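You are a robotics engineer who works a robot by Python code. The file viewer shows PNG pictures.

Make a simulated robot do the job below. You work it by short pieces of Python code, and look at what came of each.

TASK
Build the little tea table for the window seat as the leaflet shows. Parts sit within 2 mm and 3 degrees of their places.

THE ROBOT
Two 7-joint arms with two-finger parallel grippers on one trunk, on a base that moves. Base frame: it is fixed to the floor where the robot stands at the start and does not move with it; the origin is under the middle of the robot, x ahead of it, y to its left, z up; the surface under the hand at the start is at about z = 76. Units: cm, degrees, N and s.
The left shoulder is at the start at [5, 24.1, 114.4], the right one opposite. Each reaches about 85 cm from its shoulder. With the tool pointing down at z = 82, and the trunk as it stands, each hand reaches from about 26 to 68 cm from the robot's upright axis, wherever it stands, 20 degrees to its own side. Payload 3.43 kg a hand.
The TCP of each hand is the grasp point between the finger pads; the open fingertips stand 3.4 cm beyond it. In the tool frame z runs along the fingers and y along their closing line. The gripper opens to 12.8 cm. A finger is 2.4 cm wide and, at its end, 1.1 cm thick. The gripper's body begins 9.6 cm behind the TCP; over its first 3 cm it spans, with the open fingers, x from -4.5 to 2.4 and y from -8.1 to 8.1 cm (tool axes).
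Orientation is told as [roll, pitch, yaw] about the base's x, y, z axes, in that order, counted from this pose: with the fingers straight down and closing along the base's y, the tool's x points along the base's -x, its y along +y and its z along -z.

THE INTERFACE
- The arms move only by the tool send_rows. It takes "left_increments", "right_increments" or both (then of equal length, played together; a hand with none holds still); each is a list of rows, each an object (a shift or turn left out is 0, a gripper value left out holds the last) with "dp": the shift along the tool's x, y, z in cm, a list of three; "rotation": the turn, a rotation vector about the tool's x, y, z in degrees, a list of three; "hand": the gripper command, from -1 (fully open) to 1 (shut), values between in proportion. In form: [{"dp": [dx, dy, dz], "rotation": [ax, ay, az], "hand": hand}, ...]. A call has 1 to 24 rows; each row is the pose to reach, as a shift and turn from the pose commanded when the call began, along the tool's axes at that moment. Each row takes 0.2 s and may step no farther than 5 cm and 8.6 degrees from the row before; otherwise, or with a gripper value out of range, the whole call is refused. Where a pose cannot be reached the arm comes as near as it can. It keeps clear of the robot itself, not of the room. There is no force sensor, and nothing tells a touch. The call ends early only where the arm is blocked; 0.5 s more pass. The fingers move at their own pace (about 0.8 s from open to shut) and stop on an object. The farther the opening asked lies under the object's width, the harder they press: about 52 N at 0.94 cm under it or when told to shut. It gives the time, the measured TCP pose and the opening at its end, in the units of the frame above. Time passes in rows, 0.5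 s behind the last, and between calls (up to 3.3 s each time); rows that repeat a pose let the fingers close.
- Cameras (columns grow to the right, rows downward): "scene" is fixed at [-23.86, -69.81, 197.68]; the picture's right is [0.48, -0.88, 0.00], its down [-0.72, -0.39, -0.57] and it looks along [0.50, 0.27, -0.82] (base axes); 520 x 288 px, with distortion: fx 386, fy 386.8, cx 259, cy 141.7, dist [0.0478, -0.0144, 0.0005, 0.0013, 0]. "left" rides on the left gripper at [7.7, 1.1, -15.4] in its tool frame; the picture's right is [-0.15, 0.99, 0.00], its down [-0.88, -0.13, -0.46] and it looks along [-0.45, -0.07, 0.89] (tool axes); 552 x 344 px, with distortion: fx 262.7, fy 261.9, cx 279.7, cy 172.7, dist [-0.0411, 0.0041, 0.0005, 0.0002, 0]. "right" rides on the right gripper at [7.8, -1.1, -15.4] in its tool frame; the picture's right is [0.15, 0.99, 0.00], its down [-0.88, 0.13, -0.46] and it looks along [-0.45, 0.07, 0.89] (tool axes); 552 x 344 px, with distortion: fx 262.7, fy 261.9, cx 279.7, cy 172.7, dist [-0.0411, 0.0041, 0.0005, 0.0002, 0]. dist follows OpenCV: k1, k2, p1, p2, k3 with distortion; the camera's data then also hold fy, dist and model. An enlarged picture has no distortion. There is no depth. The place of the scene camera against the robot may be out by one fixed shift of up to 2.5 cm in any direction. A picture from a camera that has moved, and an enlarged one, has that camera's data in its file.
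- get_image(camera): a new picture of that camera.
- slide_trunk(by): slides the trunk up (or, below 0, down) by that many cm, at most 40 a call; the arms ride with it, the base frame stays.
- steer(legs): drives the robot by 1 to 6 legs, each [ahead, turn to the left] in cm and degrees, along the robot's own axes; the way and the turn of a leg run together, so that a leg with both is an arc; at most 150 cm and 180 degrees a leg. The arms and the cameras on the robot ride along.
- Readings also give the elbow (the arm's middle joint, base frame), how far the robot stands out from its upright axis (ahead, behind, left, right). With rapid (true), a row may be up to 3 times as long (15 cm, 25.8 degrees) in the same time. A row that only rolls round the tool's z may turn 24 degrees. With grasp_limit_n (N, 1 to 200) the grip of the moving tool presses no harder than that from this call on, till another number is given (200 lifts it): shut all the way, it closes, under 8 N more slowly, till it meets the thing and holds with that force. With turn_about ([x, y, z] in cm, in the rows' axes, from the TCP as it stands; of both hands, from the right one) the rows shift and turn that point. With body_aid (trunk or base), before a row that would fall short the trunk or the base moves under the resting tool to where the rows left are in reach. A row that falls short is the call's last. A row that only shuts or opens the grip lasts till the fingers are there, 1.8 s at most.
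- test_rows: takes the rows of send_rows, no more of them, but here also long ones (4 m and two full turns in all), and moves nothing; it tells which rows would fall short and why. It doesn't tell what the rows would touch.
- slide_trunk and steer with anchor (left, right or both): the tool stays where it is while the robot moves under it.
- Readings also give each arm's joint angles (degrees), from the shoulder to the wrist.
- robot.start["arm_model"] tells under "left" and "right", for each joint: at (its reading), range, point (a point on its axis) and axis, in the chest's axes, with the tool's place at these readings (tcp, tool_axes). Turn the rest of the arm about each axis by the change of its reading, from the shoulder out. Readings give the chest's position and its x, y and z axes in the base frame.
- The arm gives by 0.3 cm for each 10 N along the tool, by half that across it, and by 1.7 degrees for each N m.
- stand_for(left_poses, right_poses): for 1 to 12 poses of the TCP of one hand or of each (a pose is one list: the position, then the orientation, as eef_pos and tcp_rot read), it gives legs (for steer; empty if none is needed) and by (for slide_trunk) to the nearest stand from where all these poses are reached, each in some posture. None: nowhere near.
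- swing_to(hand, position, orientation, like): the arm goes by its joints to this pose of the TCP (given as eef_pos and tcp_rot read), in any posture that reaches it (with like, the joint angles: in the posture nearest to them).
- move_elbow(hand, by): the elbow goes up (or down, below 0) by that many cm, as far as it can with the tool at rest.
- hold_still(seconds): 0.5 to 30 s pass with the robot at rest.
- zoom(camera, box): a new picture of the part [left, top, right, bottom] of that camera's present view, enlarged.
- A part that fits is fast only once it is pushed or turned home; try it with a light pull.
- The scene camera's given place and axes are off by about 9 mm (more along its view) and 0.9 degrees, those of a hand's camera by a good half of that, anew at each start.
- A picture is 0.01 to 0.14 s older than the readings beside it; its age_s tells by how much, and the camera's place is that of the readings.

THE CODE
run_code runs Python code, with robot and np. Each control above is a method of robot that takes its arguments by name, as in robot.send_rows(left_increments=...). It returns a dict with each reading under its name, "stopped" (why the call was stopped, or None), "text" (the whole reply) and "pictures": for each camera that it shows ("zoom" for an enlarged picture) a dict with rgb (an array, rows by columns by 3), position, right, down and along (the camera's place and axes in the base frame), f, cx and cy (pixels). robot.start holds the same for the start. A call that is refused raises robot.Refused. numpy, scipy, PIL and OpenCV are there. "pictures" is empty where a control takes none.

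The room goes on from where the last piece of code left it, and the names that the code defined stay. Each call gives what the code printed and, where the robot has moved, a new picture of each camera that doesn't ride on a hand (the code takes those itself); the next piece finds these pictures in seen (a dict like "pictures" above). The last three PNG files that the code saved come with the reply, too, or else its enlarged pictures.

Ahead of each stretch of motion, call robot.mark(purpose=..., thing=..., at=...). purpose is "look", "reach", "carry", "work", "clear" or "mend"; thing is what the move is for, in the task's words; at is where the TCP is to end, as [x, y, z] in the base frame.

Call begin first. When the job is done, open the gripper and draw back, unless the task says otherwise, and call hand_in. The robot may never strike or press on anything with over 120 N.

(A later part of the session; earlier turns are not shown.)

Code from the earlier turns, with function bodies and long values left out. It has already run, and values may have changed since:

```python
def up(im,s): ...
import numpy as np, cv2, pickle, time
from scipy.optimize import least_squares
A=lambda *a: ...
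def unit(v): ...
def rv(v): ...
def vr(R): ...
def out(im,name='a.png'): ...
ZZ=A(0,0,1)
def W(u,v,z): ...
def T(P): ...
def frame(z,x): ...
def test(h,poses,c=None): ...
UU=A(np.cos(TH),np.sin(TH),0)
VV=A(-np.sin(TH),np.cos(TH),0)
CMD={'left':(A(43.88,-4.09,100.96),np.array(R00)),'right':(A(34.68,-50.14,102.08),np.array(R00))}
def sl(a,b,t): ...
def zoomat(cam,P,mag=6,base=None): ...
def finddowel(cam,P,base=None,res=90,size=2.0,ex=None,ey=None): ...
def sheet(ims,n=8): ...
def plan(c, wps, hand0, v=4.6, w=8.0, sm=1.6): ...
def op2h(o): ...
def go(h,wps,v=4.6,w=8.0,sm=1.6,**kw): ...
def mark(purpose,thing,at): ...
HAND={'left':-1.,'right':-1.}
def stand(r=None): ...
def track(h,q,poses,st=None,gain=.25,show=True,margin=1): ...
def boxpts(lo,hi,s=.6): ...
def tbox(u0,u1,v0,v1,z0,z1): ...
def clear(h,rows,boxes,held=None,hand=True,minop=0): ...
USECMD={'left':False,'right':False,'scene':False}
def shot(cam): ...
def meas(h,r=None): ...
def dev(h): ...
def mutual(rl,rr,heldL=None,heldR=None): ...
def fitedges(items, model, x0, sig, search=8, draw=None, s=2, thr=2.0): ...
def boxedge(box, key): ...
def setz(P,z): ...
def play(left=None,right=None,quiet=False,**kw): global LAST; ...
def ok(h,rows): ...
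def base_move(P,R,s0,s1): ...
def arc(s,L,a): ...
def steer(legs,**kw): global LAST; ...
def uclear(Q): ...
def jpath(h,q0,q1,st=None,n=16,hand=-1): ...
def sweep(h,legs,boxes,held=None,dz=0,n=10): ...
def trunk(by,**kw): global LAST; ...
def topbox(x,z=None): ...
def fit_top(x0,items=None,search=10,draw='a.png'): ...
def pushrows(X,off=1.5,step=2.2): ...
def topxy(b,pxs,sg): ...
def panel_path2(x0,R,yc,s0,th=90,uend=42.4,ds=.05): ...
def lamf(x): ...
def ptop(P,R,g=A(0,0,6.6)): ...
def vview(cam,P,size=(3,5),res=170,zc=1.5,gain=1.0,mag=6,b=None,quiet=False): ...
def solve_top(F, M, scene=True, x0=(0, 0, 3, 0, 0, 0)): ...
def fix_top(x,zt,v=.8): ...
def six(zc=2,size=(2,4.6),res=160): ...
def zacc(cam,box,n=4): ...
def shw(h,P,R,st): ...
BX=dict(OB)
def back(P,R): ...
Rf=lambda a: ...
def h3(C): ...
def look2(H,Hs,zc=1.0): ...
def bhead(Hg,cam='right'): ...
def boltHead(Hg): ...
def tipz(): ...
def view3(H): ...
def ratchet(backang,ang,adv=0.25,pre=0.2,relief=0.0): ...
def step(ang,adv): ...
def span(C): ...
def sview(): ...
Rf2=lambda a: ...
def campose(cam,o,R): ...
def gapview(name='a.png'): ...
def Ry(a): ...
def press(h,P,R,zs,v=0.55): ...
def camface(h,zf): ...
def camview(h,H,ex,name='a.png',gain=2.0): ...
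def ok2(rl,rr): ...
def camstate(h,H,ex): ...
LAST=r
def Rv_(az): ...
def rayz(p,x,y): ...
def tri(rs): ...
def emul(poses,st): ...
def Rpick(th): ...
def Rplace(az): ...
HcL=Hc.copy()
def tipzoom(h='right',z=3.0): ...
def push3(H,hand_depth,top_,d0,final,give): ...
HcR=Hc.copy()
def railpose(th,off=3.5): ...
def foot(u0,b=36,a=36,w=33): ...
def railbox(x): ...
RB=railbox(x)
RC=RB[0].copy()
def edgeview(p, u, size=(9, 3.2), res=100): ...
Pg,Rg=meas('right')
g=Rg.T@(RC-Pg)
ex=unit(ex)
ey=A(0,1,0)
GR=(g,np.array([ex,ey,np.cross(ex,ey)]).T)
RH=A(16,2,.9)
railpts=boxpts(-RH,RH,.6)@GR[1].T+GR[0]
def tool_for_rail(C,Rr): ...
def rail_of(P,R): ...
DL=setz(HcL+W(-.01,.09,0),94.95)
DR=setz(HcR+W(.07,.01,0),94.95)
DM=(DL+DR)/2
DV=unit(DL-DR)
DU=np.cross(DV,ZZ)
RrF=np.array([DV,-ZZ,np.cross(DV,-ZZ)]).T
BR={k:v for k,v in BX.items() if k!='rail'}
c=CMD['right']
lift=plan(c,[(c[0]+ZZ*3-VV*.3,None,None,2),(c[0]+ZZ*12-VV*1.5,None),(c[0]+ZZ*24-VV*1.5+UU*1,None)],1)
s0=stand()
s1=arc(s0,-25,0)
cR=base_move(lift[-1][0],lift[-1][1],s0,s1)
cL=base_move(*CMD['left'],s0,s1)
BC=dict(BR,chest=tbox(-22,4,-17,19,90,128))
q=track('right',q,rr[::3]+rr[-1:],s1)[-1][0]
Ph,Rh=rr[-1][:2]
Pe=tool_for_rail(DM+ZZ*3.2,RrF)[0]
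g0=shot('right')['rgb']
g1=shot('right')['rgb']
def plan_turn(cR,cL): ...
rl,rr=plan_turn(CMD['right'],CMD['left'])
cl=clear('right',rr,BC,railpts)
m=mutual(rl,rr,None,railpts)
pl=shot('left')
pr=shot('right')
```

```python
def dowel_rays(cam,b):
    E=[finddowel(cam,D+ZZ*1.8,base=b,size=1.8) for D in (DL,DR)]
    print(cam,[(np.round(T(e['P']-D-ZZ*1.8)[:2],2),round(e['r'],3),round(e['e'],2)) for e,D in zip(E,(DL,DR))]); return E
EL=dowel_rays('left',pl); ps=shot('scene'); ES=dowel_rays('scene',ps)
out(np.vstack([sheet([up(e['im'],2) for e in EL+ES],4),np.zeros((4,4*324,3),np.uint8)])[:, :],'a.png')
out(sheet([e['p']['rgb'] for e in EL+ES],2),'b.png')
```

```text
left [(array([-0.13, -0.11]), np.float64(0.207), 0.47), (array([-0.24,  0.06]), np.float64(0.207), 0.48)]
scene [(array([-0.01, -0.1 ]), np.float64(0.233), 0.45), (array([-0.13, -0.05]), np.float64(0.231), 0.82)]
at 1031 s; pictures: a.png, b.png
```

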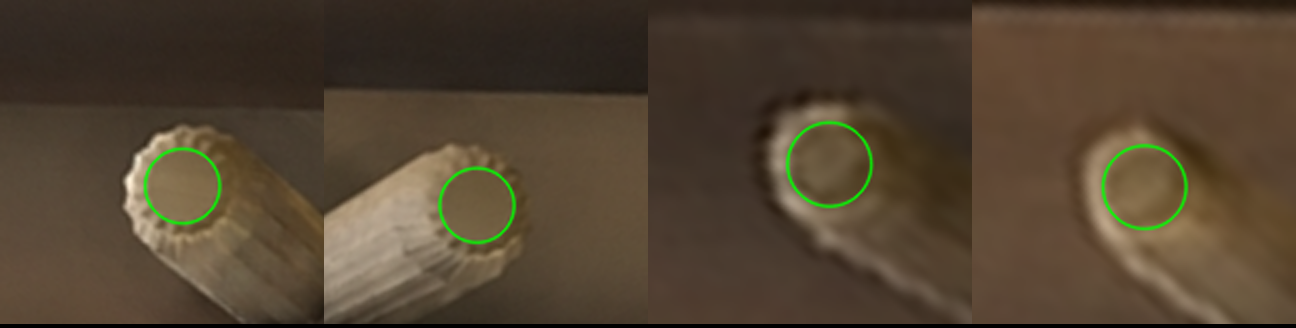

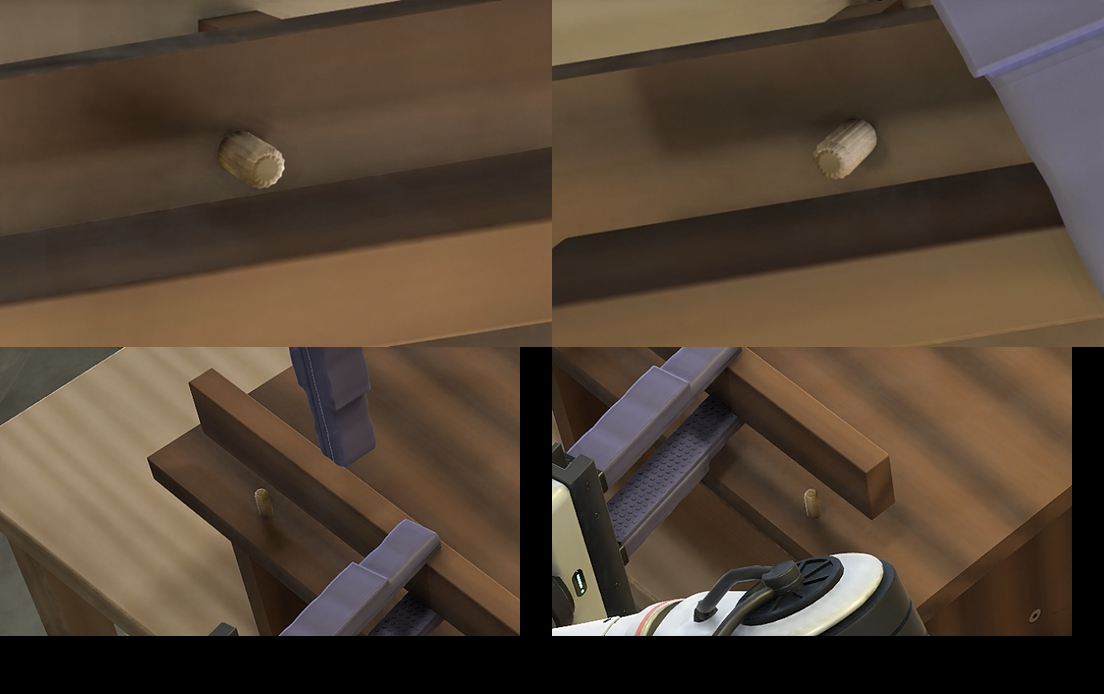

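```python
DMn=DM+W(-.1,-.05,0); DV=rv([0,0,-1.56])@VV; DU=np.cross(DV,ZZ); DM=DMn; DL=DM+DV*11; DR=DM-DV*11
RrF=np.array([DV,-ZZ,np.cross(DV,-ZZ)]).T
def regcam(E,zfree=True):
    o=E[0]['ray'][0]
    def res(x): return np.concatenate([np.cross(D+ZZ*1.8-(o+x[:3]),rv([0,0,x[3]])@e['ray'][1]) for e,D in zip(E,(DL,DR))]+[x[:3]*.02 ,[x[3]*.005,x[2]*(0 if zfree else 1)]])
    s=least_squares(res,np.zeros(4)); x=s.x; print('cam shift',np.round(T(x[:3]),2),round(x[3],2),abs(s.fun[:6]).max().round(3))
    def f(p):
        q=dict(p); q['position']=A(p['position'])+x[:3]
        for k in('right','down','along'): q[k]=rv([0,0,x[3]])@A(p[k])
        return q
    return f
fL=regcam(EL); fS=regcam(ES,False)
def fitrail(draw='a.png',B0=None,search=9,hide=(.27,.56),sig=.04):
    B0=B0 or rail_of(*meas('right'))
    def bx(x): return (B0[0]+DU*x[0]+DV*x[1]+ZZ*x[2],rv(DU*x[3]+DV*x[4]+ZZ*x[5])@B0[1],A(16+x[6],2+x[7],.9+x[8]))
    pl=shot('left'); ps=shot('scene'); it=[]
    for s,(t0,t1) in((1,(hide[1]+.03,1)),(-1,(0,hide[0]))):
        e='+' if s>0 else '-'; long=[(k,t0,t1) for k in('x-+','x--','x++')]
        it.append((fL(zoomat('left',B0[0]+B0[1][:,0]*s*12.3+ZZ*1,4,pl)),long+['z'+e+'-','y'+e+'+']))
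    for s,(t0,t1) in((1,(hide[1]+.1,1)),(-1,(0,hide[0]))):
        e='+' if s>0 else '-'; long=[(k,t0,t1) for k in('x-+','x--','x++')]
        it.append((fS(zoomat('scene',B0[0]+B0[1][:,0]*s*11,6,ps)),long+['z'+e+'-','y'+e+'+']+(['y--','z-+'] if s<0 else [])))
    x=fitedges(it,lambda x,k:boxedge(bx(x),k),[0,0,0,0,0,0,-.02,-.02,-.02],[1,1,1,2,2,2,sig,sig,sig],search=search,draw=draw,s=1.7)
    B=bx(x); o={}
    for n,s,D in(('L',1,DL),('R',-1,DR)):
        h=B[0]+B[1]@A(11*s,2,0)-D-ZZ*1.8; o[n]=A(h@DU,h@DV,h[2]); print(n,'hole - dowel top (u,v,z)',np.round(o[n],2))
    e=vr(B[1]@RrF.T); print('tilt about u,v,z',np.round([e@DU,e@DV,e[2]],2)); return B,o
Bf,o=fitrail(search=14)
```

```text
cam shift [ 0.02 -0.01  0.25] 0.02 0.0
cam shift [ 0.11 -0.07  0.  ] 0.1 0.024
fit [ 0.024  0.06  -0.073 -0.25   0.894 -0.027 -0.077 -0.05  -0.047] +- [0.006 0.011 0.017 0.066 0.119 0.026 0.012 0.009 0.003] med 0.14 n []
L hole - dowel top (u,v,z) [0.86 0.04 1.48]
R hole - dowel top (u,v,z) [1.04 0.04 1.52]
tilt about u,v,z [-0.11  1.05  0.46]
at 1031 s; pictures: a.png
```

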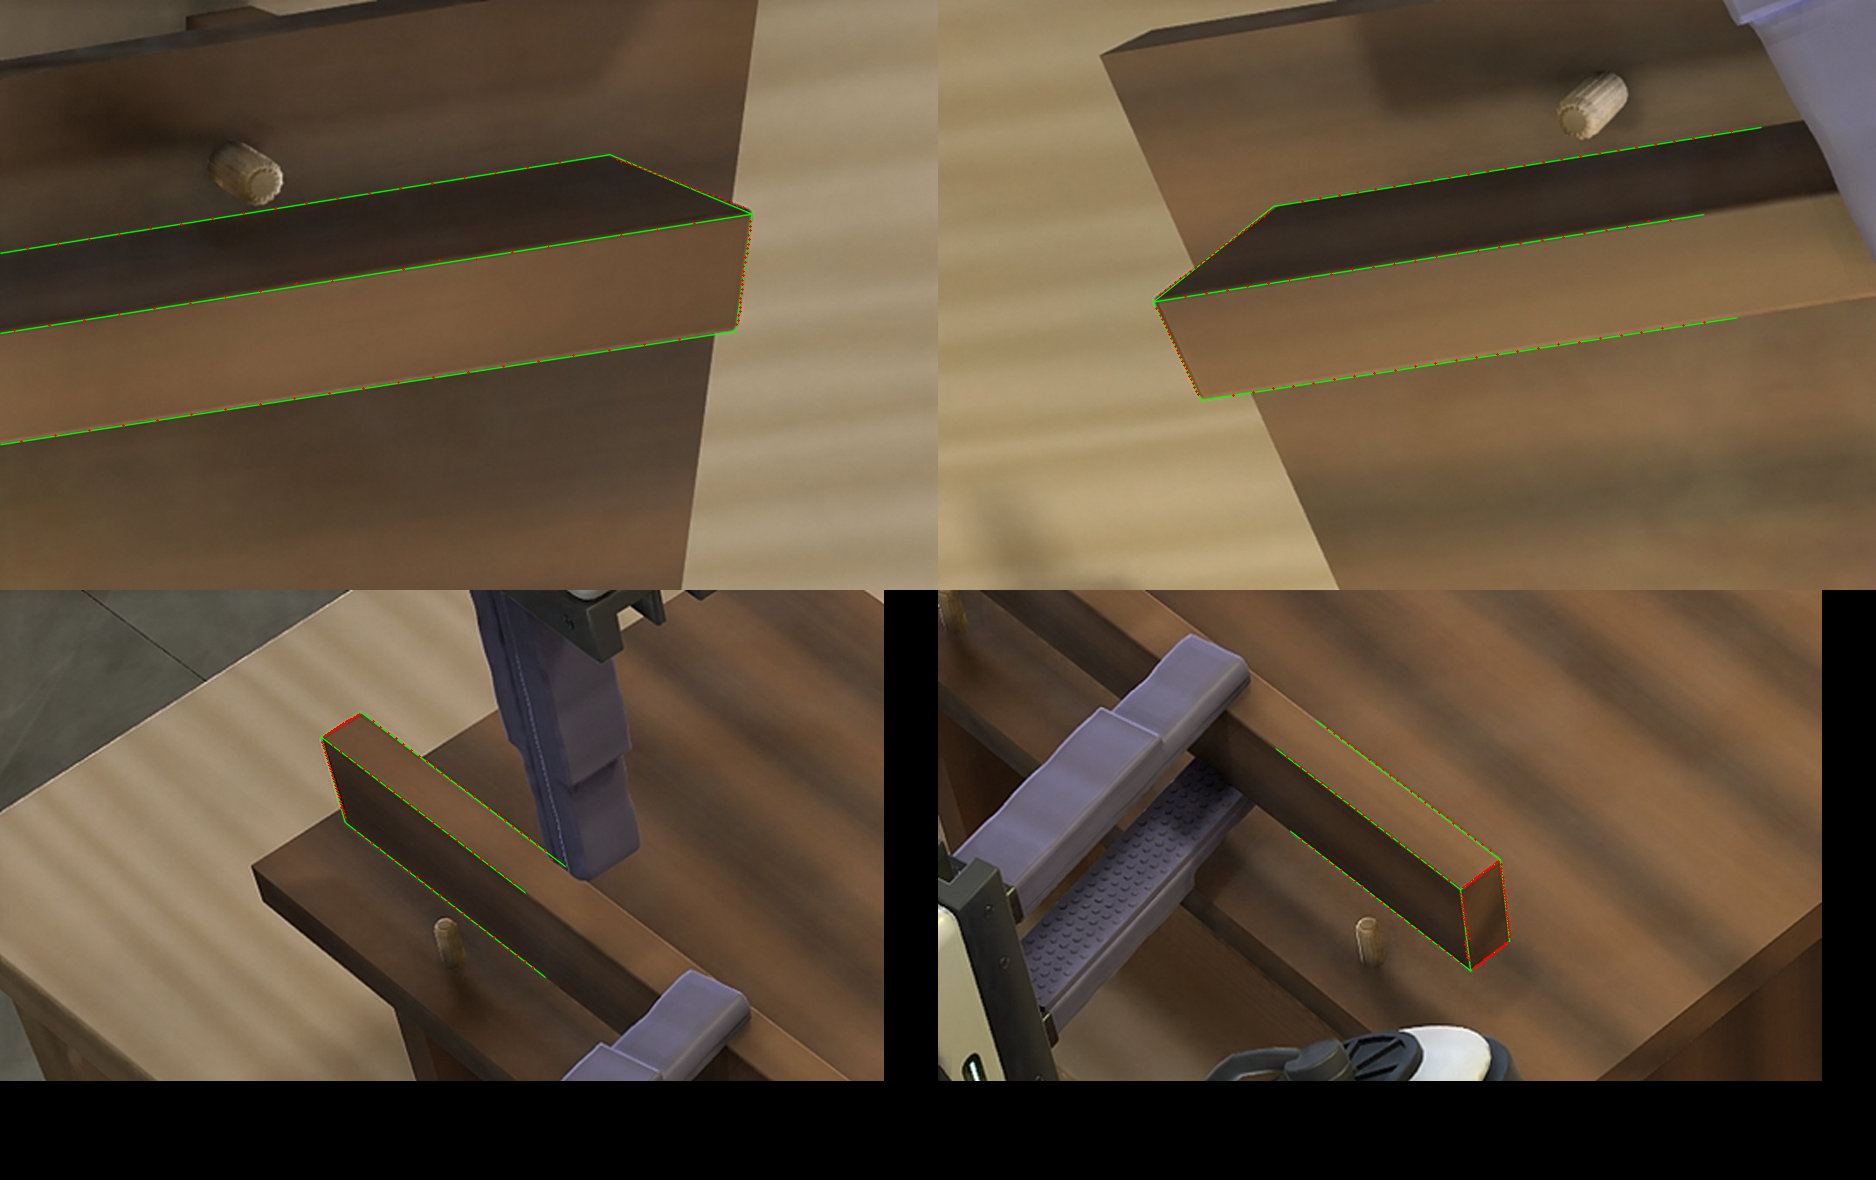

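```python
def corrected(B,gap,kv=.5):
    P,R=CMD['right']; e=vr(B[1]@RrF.T); e=e-DV*(e@DV)*(1-kv); Q=rv(-e); hb=B[0]+B[1]@A(0,2,0)
    return Q@(P-hb)+DM+ZZ*(1.8+gap),Q@R
P1,R1=corrected(Bf,.3)
rows=plan(CMD['right'],[(P1+ZZ*.4,R1,None,1.2),(P1,None,None,.8)],1,sm=1); assert ok('right',rows)
play(right=rows); Bf,o=fitrail()
out(np.hstack([zoomat('right',DR+ZZ*1.8,4)['rgb'],zoomat('right',CMD['right'][0]+CMD['right'][1][:,2]*2-ZZ*3,4)['rgb']]),'b.png')
```

```text
right T [39.72  1.94 99.03] err(uvz) [ 0.02 -0.04  0.11] rot [-0.1  0.   0.1] open 3.95 q [88, 9, -125, 120, -14, -104, 30]
fit [-0.063  0.065 -0.05  -0.357  0.812 -0.009 -0.039 -0.046 -0.048] +- [0.007 0.011 0.018 0.076 0.122 0.027 0.014 0.011 0.002] med 0.13 n []
L hole - dowel top (u,v,z) [0.15 0.1  0.19]
R hole - dowel top (u,v,z) [0.1  0.1  0.32]
tilt about u,v,z [-0.33  0.36 -0.13]
at 1032 s; pictures: scene, a.png, b.png
```

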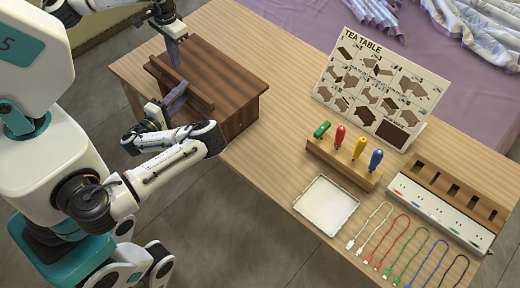

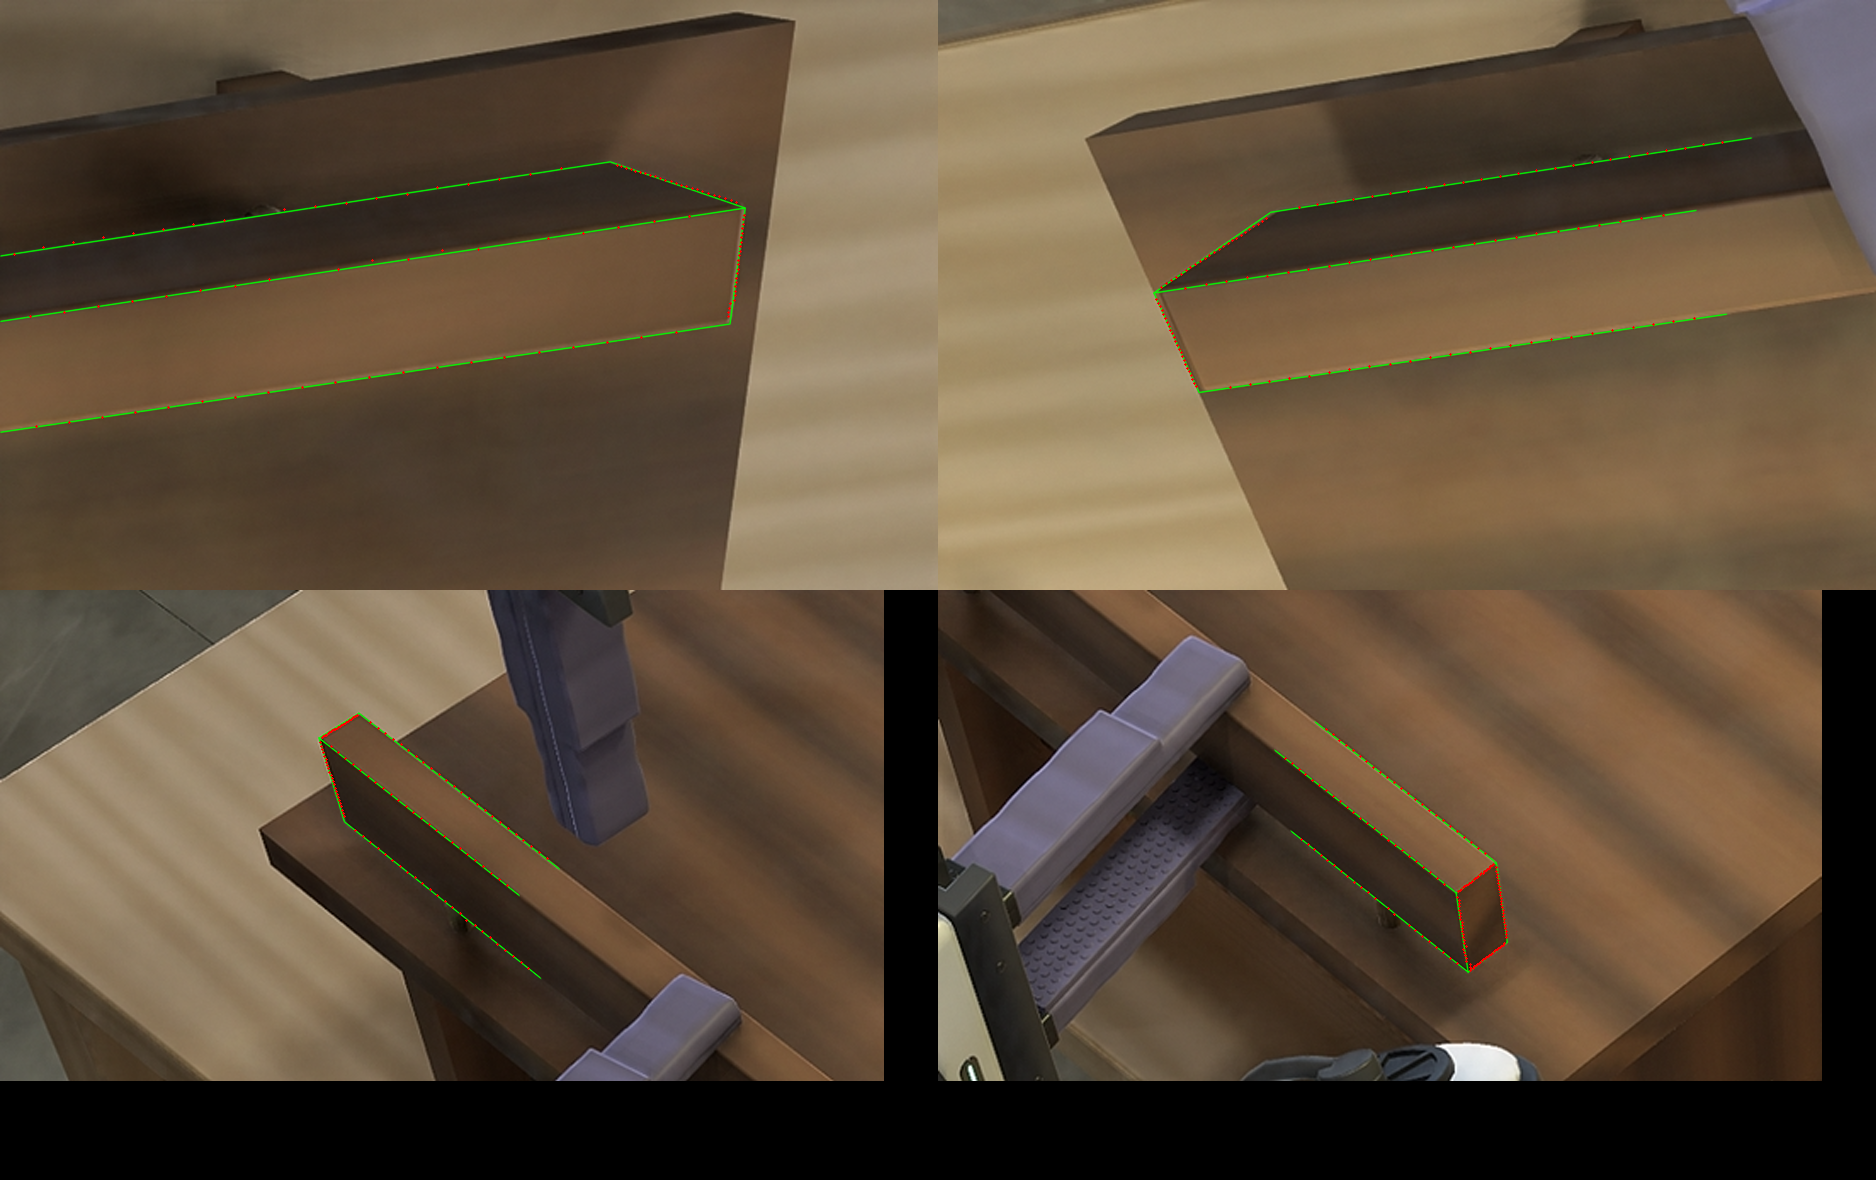

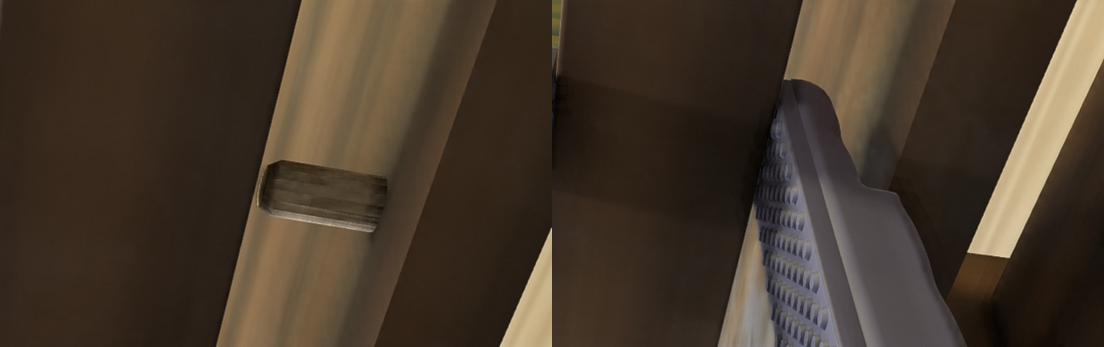

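```python
P,R=CMD['right']; hb=Bf[0]+Bf[1]@A(0,2,0); Q=rv(DU*.2+ZZ*.1); Pa=Q@(P-hb)+hb-DU*.12-DV*.1; Ra=Q@R; d0=dev('right')
mark('work','rail',Pa-ZZ*.8)
go('right',[(Pa-ZZ*.15,Ra,None,.3),(Pa-ZZ*.85,None,None,.3)],sm=1)
d=dev('right'); print('give',d-d0); Bf,o=fitrail()
out(np.hstack([zoomat('right',DR+ZZ*1.3,4)['rgb'],zoomat('right',CMD['right'][0]+CMD['right'][1][:,2]*2-ZZ*3,4)['rgb']]),'b.png')
```

```text
right dev [0.08 0.03 0.11] [-0.08  0.07  0.07]
right T [39.57  1.8  98.46] err(uvz) [-0.01 -0.07  0.41] rot [-0.  -0.4  0.1] open 3.95 q [82, 13, -120, 120, -20, -103, 23]
right dev [-0.06 -0.01  0.42] [ 0.06 -0.36  0.06]
give [-0.132 -0.044  0.313]
fit [ 0.064  0.151 -0.085 -1.084  1.572 -0.241  0.093 -0.068 -0.042] +- [0.006 0.01  0.016 0.061 0.152 0.027 0.012 0.012 0.003] med 0.26 n [(1, 'y-+', 1)]
L hole - dowel top (u,v,z) [ 0.04  0.02 -0.42]
R hole - dowel top (u,v,z) [-0.06  0.02 -0.15]
tilt about u,v,z [-0.7   0.69 -0.27]
at 1033 s; pictures: scene, a.png, b.png
```

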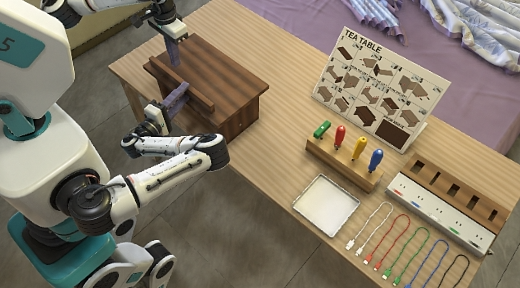

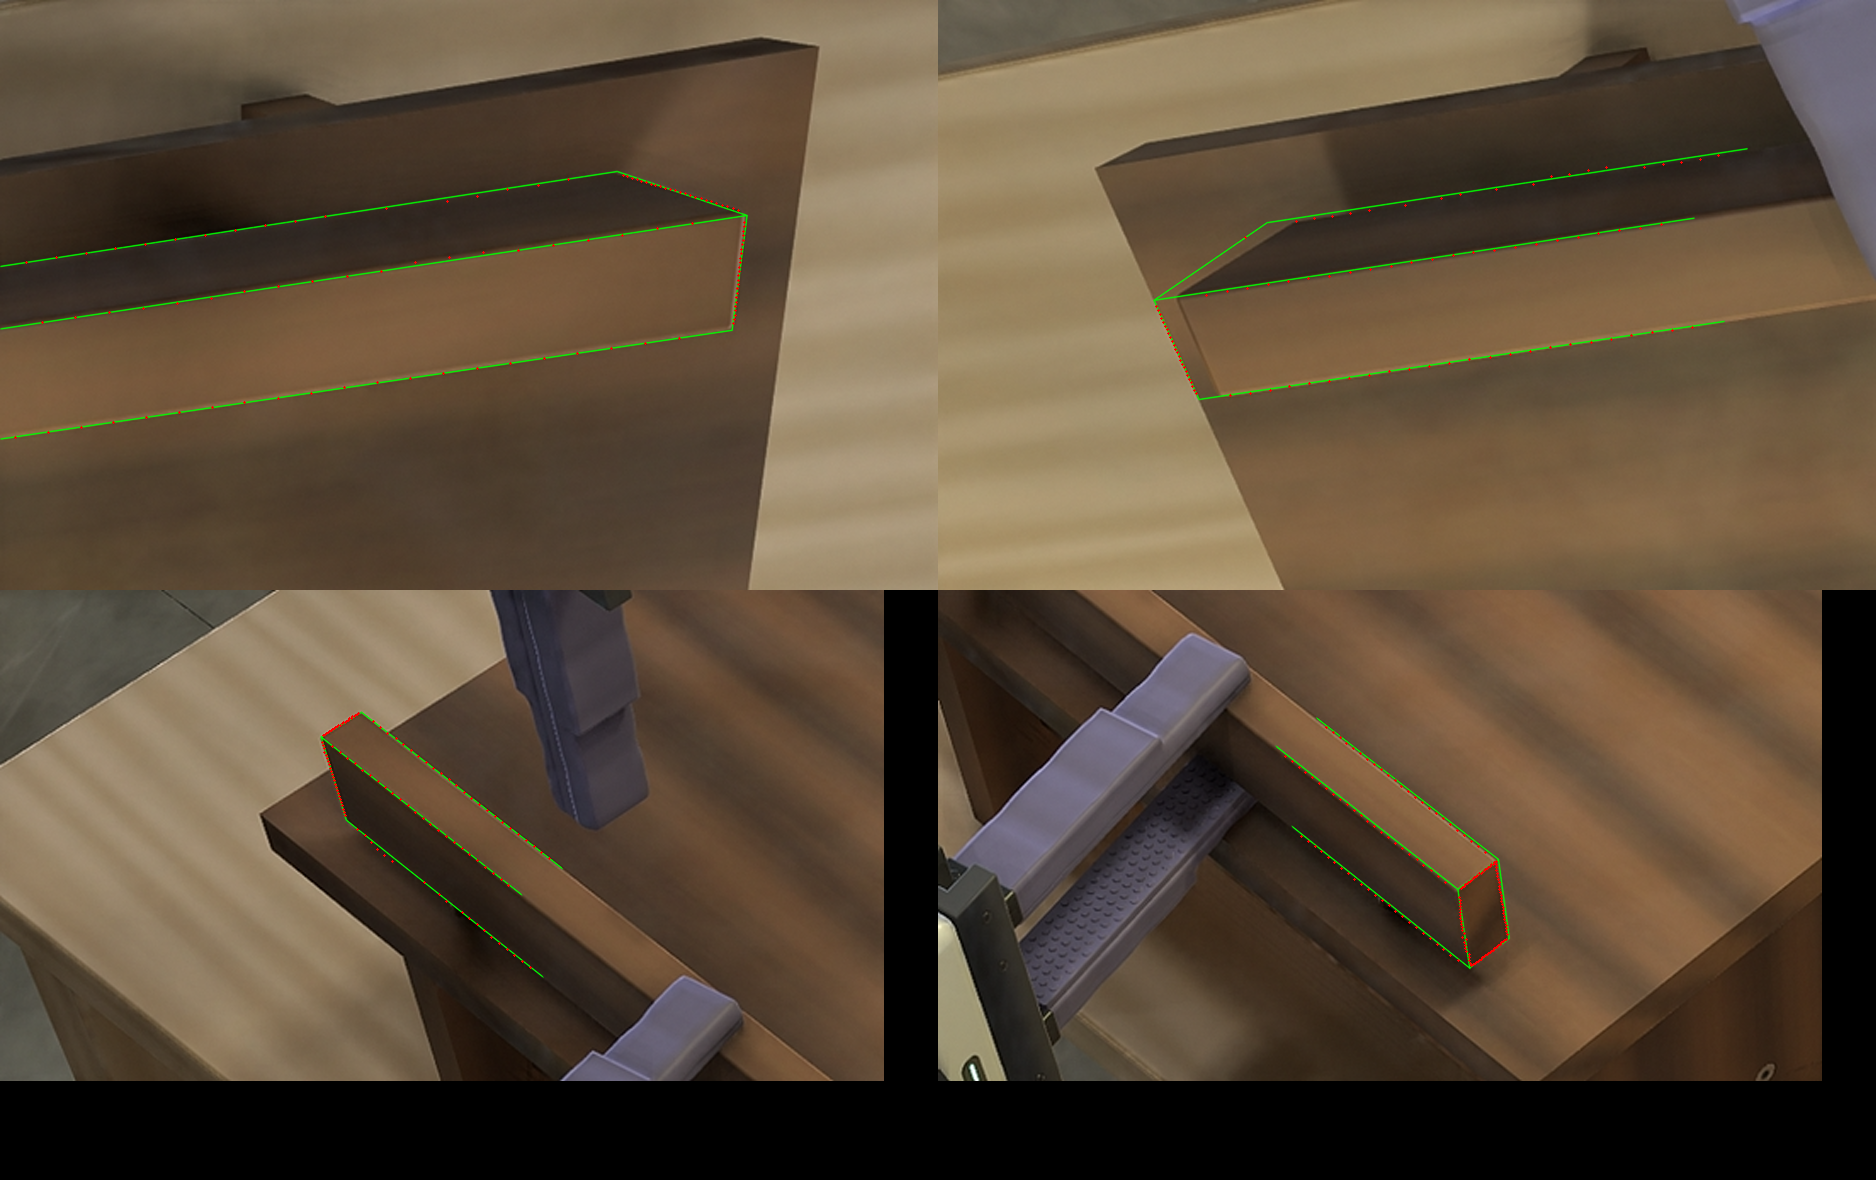

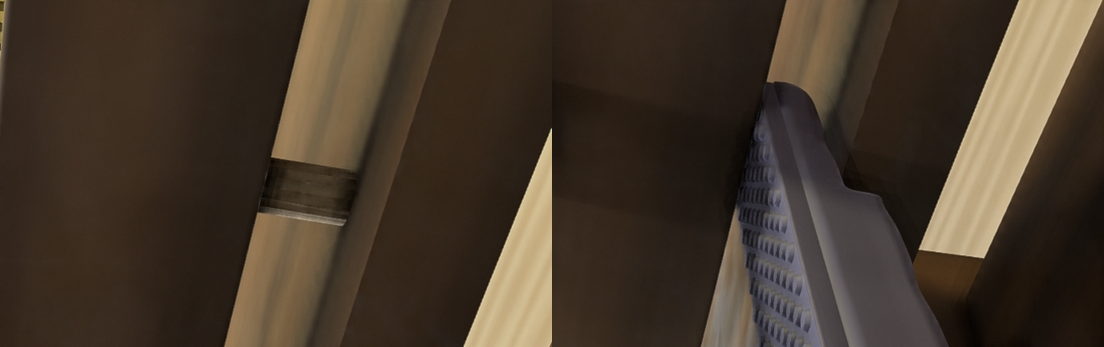

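```python
def fitrail(draw='a.png',B0=None,search=6,hide=(.27,.56),sig=.004,useL=True,skip=()):
    B0=B0 or rail_of(*meas('right'))
    def bx(x): return (B0[0]+DU*x[0]+DV*x[1]+ZZ*x[2],rv(DU*x[3]+DV*x[4]+ZZ*x[5])@B0[1],A(15.95+x[6],1.953+x[7],.853+x[8]))
    pl=shot('left'); ps=shot('scene'); it=[]
    for s,(t0,t1) in((1,(hide[1]+.03,1)),(-1,(0,hide[0]))):
        e='+' if s>0 else '-'; long=[(k,t0,t1) for k in('x-+','x--','x++')]
        if useL: it.append((fL(zoomat('left',B0[0]+B0[1][:,0]*s*12.3+ZZ*1,4,pl)),long+[k for k in('z'+e+'-','y'+e+'+') if k not in skip]))
    for s,(t0,t1) in((1,(hide[1]+.1,1)),(-1,(0,hide[0]))):
        e='+' if s>0 else '-'; long=[(k,t0,t1) for k in('x-+','x--','x++')]
        it.append((fS(zoomat('scene',B0[0]+B0[1][:,0]*s*11,6,ps)),long+['z'+e+'-','y'+e+'+']+(['y--','z-+'] if s<0 else [])))
    x=fitedges(it,lambda x,k:boxedge(bx(x),k),np.zeros(9),[1,1,1,2,2,2,sig,sig,sig],search=search,draw=draw,s=1.7)
    B=bx(x); o={}
    for n,s,D in(('L',1,DL),('R',-1,DR)):
        h=B[0]+B[1]@A(11*s,2,0)-D-ZZ*1.8; o[n]=A(h@DU,h@DV,h[2]); print(n,'hole - dowel top (u,v,z)',np.round(o[n],2))
    e=vr(B[1]@RrF.T); print('tilt about u,v,z',np.round([e@DU,e@DV,e[2]],2)); return B,o
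Bf,o=fitrail(B0=(DM+ZZ*(1.8-.3+2),RrF,RH),search=6,skip=('z--',))
```

```text
fit [ 0.065  0.142 -0.131 -0.026  0.326 -0.035  0.021  0.     0.006] +- [0.006 0.011 0.017 0.061 0.098 0.021 0.01  0.004 0.003] med 0.14 n []
L hole - dowel top (u,v,z) [ 0.06  0.14 -0.44]
R hole - dowel top (u,v,z) [ 0.05  0.14 -0.43]
tilt about u,v,z [-0.03  0.33 -0.04]
at 1033 s; pictures: a.png
```

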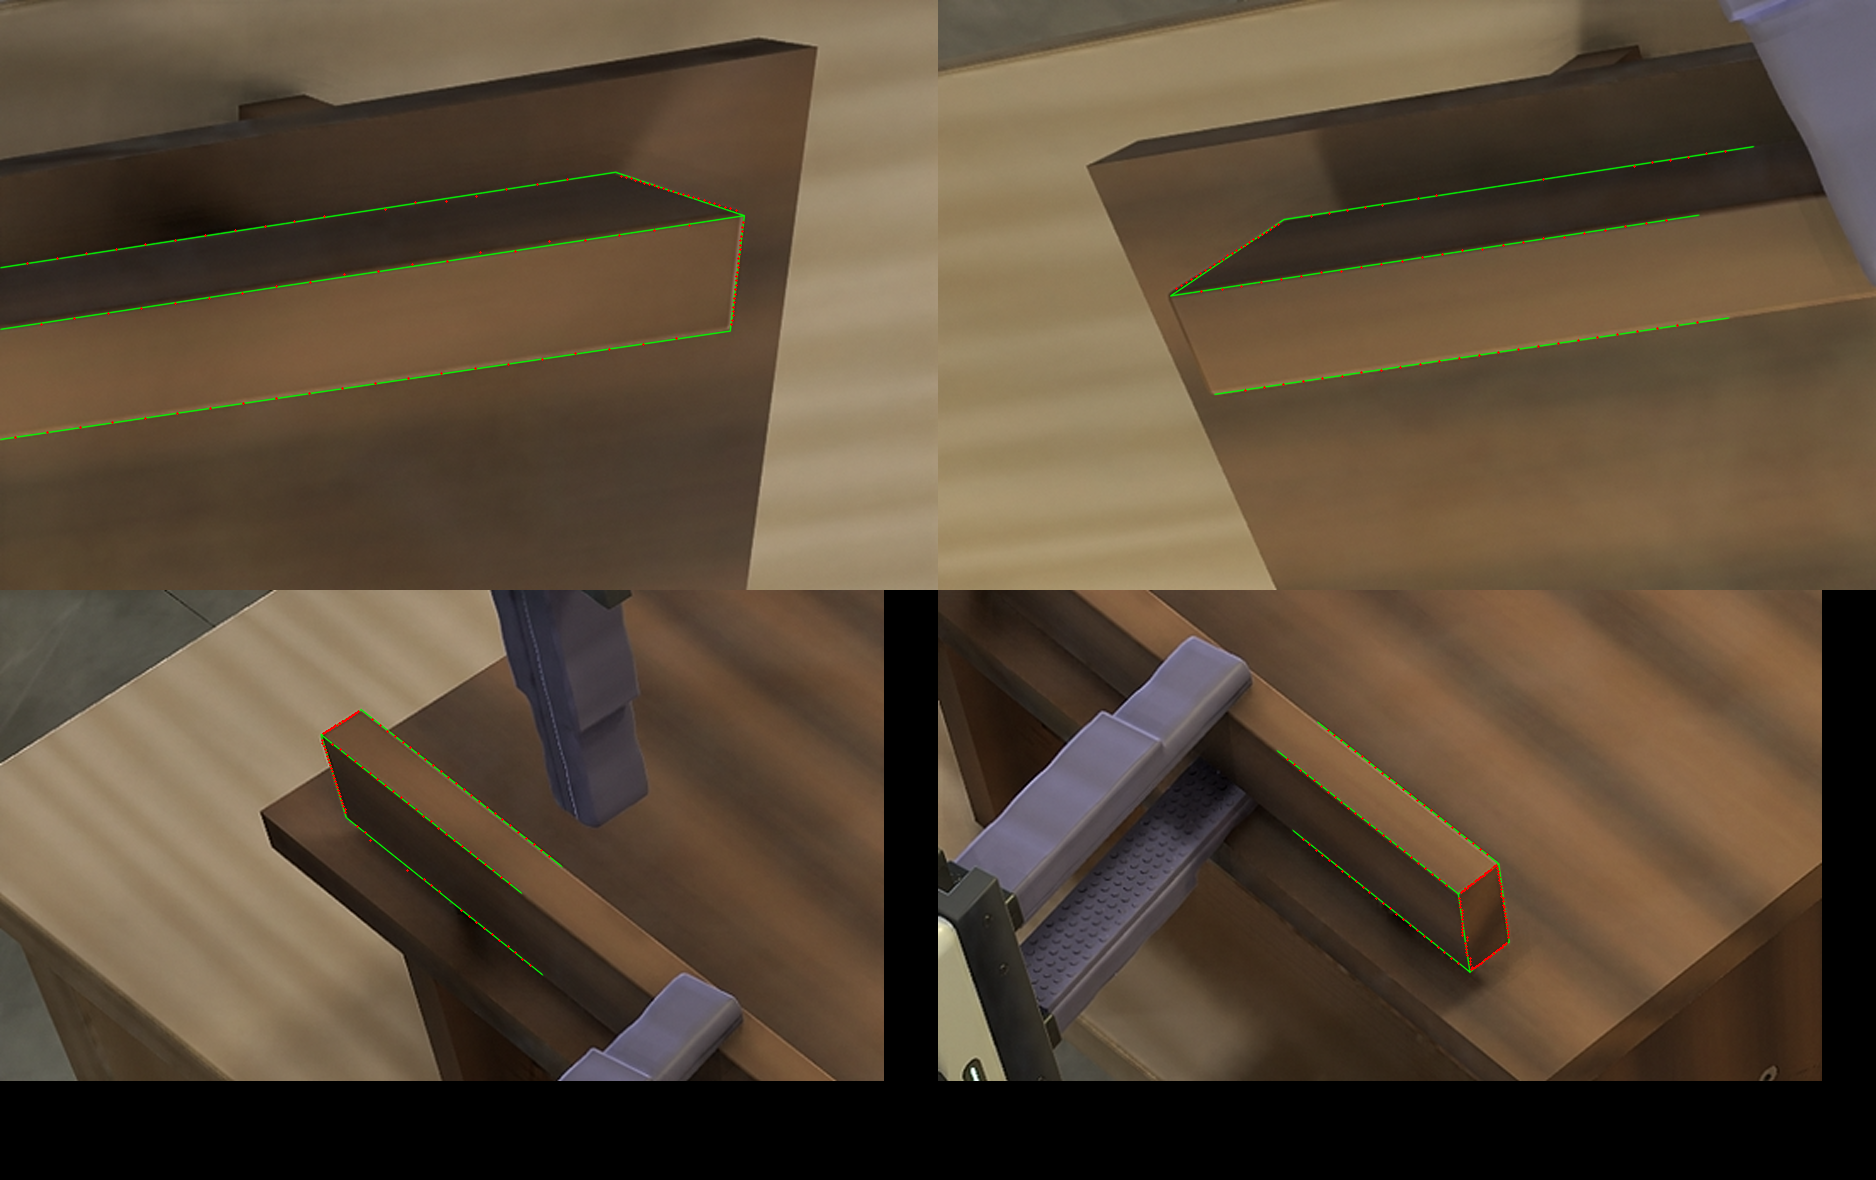

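```python
RL=CMD['left'][1]; zt=94.95+1.8-.43+4+3.43
rl=plan(CMD['left'],[(setz(DM,zt+.8),None,None,2.0),(setz(DM,zt-.35),None,None,.5)],1,sm=1)
print(mutual(rl,[(*CMD['right'],op2h(4.5))])); assert ok('left',rl)
dl0=dev('left'); mark('work','rail',setz(DM,zt)); play(left=rl); dl=dev('left'); dev('right')
P,R=CMD['right']; o=op2h(4.5)
mark('clear','rail',P+ZZ*.5-DU*4.5)
play(right=[(P+ZZ*.25,R,o),(P+ZZ*.45,R,o),(P+ZZ*.5,R,o),(P+ZZ*.5,R,o)]); dev('right'); dev('left')
out(np.vstack([np.hstack([zoomat('right',DR+ZZ*1.3,4)['rgb'],zoomat('right',CMD['right'][0]+CMD['right'][1][:,2]*2,2.5)['rgb']]),np.hstack([np.pad(zoomat('scene',DM+ZZ*3,6)['rgb'],((0,56),(0,32),(0,0))),shot('left')['rgb']])]),'b.png')
```

```text
(np.float64(1.2), 6)
left dev [-0.06  0.15  0.04] [ 0.1   0.16 -0.27]
left T [ 42.39   5.95 103.69] err(uvz) [-0.29 -0.02  0.29] rot [ 0.1 -0.2 -0.2] open 0.0 q [103, 13, -89, 71, -80, 98, -122]
left dev [-0.22  0.09  0.23] [ 0.1  -0.18 -0.24]
right dev [-0.04  0.11  0.27] [-0.01  0.08  0.06]
right T [39.48  1.75 98.61] err(uvz) [-0.1  -0.13  0.06] rot [-0.   0.1  0.1] open 4.57 q [82, 13, -120, 120, -20, -102, 23]
right dev [-0.06 -0.    0.13] [0.04 0.06 0.09]
left dev [-0.17  0.05  0.23] [ 0.12 -0.11 -0.23]
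Traceback (most recent call last):
  File "code387", line 8, in <module>
    out(np.vstack([np.hstack([zoomat('right',DR+ZZ*1.3,4)['rgb'],zoomat('right',CMD['right'][0]+CMD['right'][1][:,2]*2,2.5)['rgb']]),np.hstack([np.pad(zoomat('scene',DM+ZZ*3,6)['rgb'],((0,56),(0,32),(0,0))),shot('left')['rgb']])]),'b.png')
                                                                                                                                     ~~~~~~~~~^^^^^^^^^^^^^^^^^^^^^^^^^^^^^^^^^^^^^^^^^^^^^^^^^^^^^^^^^^^^^^^^^^^^^^^^^^^^^^^^^^^^^^
ValueError: all the input array dimensions except for the concatenation axis must match exactly, but along dimension 0, the array at index 0 has size 345 and the array at index 1 has size 344
at 1037 s; pictures: scene, 3396_zoom.png, 3398_zoom.png, 3400_zoom.png
```

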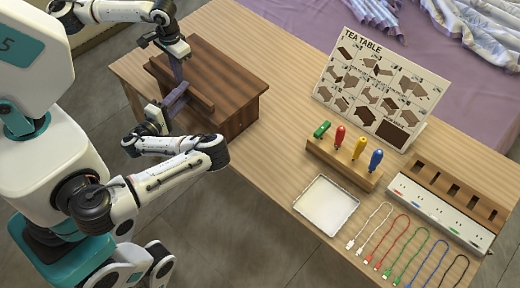

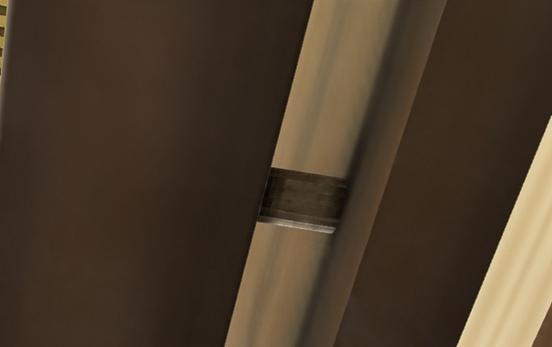

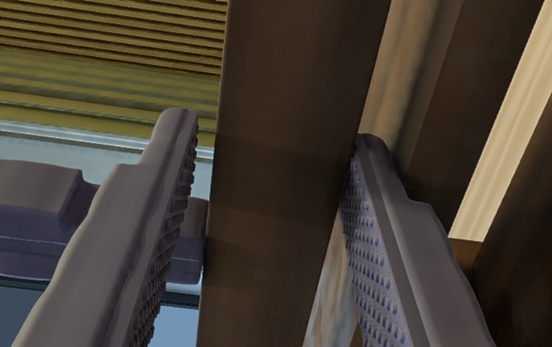

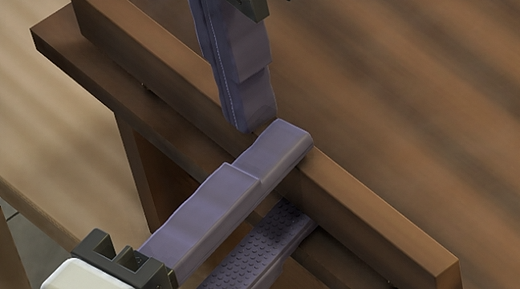

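```python
P,R=CMD['right']
rows=plan((P,R),[(P-ZZ*.06-DU*.3,None,None,.3),(P-ZZ*.06-DU*3.2,None,None,.9),(P-DU*5-DV*2,None,None,1.5)],HAND['right'],sm=1)
assert ok('right',rows); mark('clear','rail',rows[-1][0]); play(right=rows); dl1=dev('left')
Bf,o=fitrail(B0=(DM+ZZ*(1.8-.58+2),RrF,RH),search=6,useL=False,hide=(.35,.65))
out(sheet([zoomat('right',DR+ZZ*1.3,4)['rgb'],shot('right')['rgb'],zoomat('scene',DM+ZZ*3,6)['rgb'],shot('left')['rgb']],2),'b.png')
```

```text
right T [34.42 -0.04 98.62] err(uvz) [-0.11 -0.06  0.07] rot [-0.1  0.1  0.1] open 4.52 q [72, 18, -116, 129, -31, -108, 12]
left dev [-0.17  0.05  0.23] [ 0.11 -0.1  -0.23]
fit [ 0.081  0.136 -0.004  0.033  0.893 -0.047 -0.     0.     0.006] +- [0.099 0.162 0.2   0.149 0.174 0.075 0.004 0.004 0.006] med 0.11 n []
L hole - dowel top (u,v,z) [ 0.06  0.14 -0.58]
R hole - dowel top (u,v,z) [ 0.04  0.14 -0.59]
tilt about u,v,z [ 0.03  0.89 -0.05]
at 1038 s; pictures: scene, a.png, b.png
```

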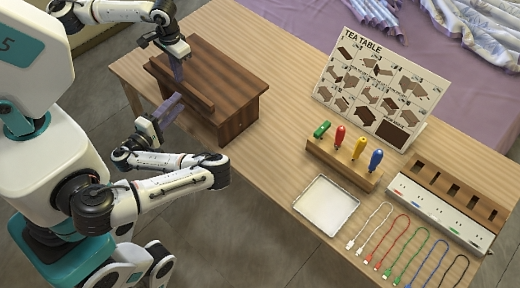

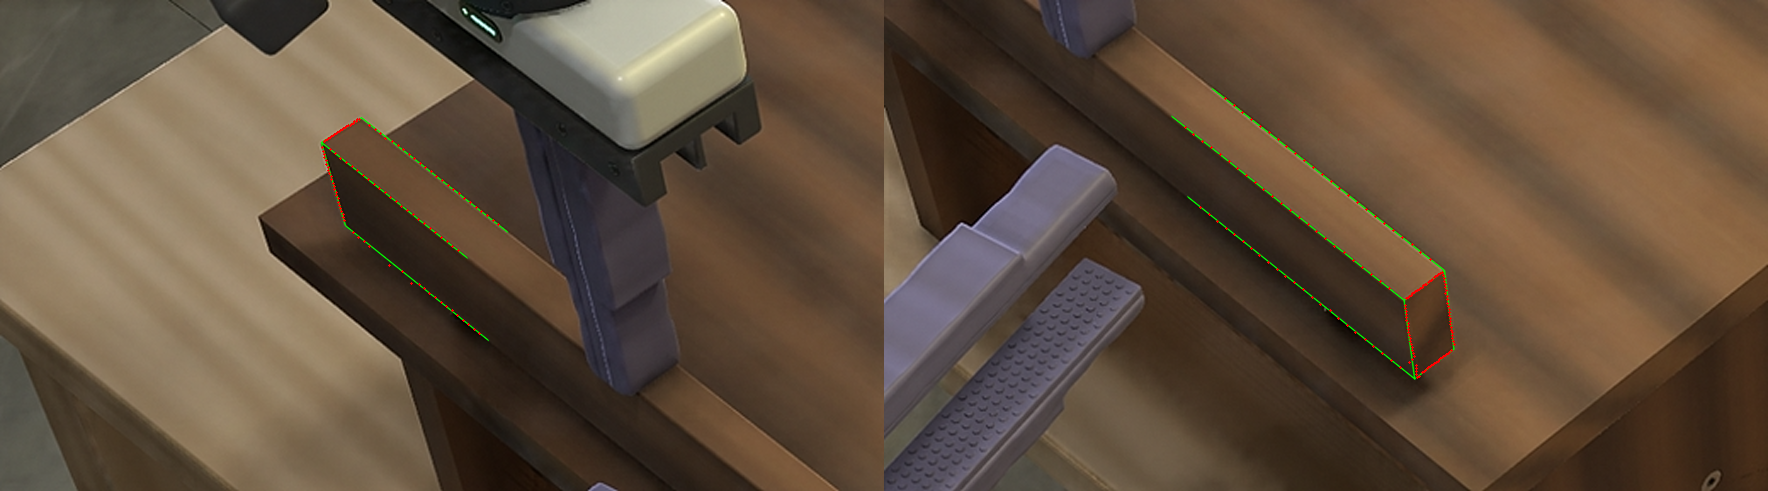

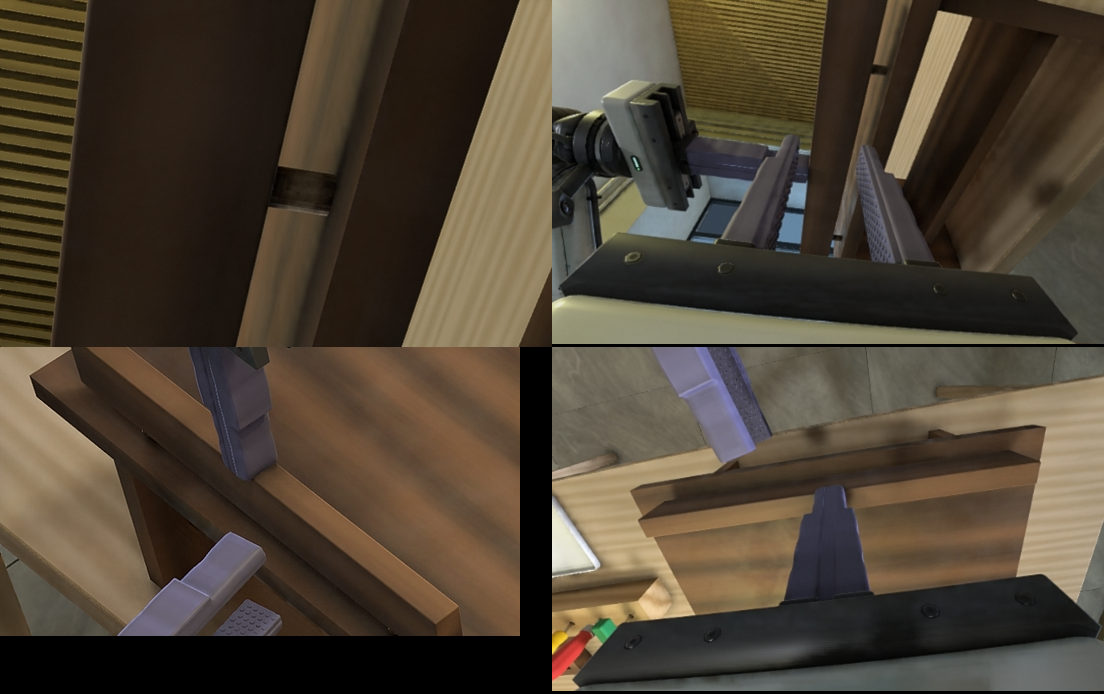

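```python
def gapviews():
    b=shot('right'); return [zoomat('right',DR+ZZ*.5,6,b)['rgb'],zoomat('right',DL+ZZ*.5,6,b)['rgb']]
G0=gapviews(); Pm=DM+DU*.25
mark('work','rail',setz(DM,102.4)); z=press('left',Pm,RL,[103.0,100.9])
G1=gapviews()
out(sheet(G0+[zoomat('scene',DM+ZZ*3,6)['rgb']]+G1+[zoomat('scene',W(62,-11,77),6)['rgb']],3),'b.png')
```

```text
cmd 100.9 z 103.09 give 2.19 lat [-0.49  0.13] rot [-0.2 -0.4 -0.3]
at 1040 s; pictures: scene, b.png
```

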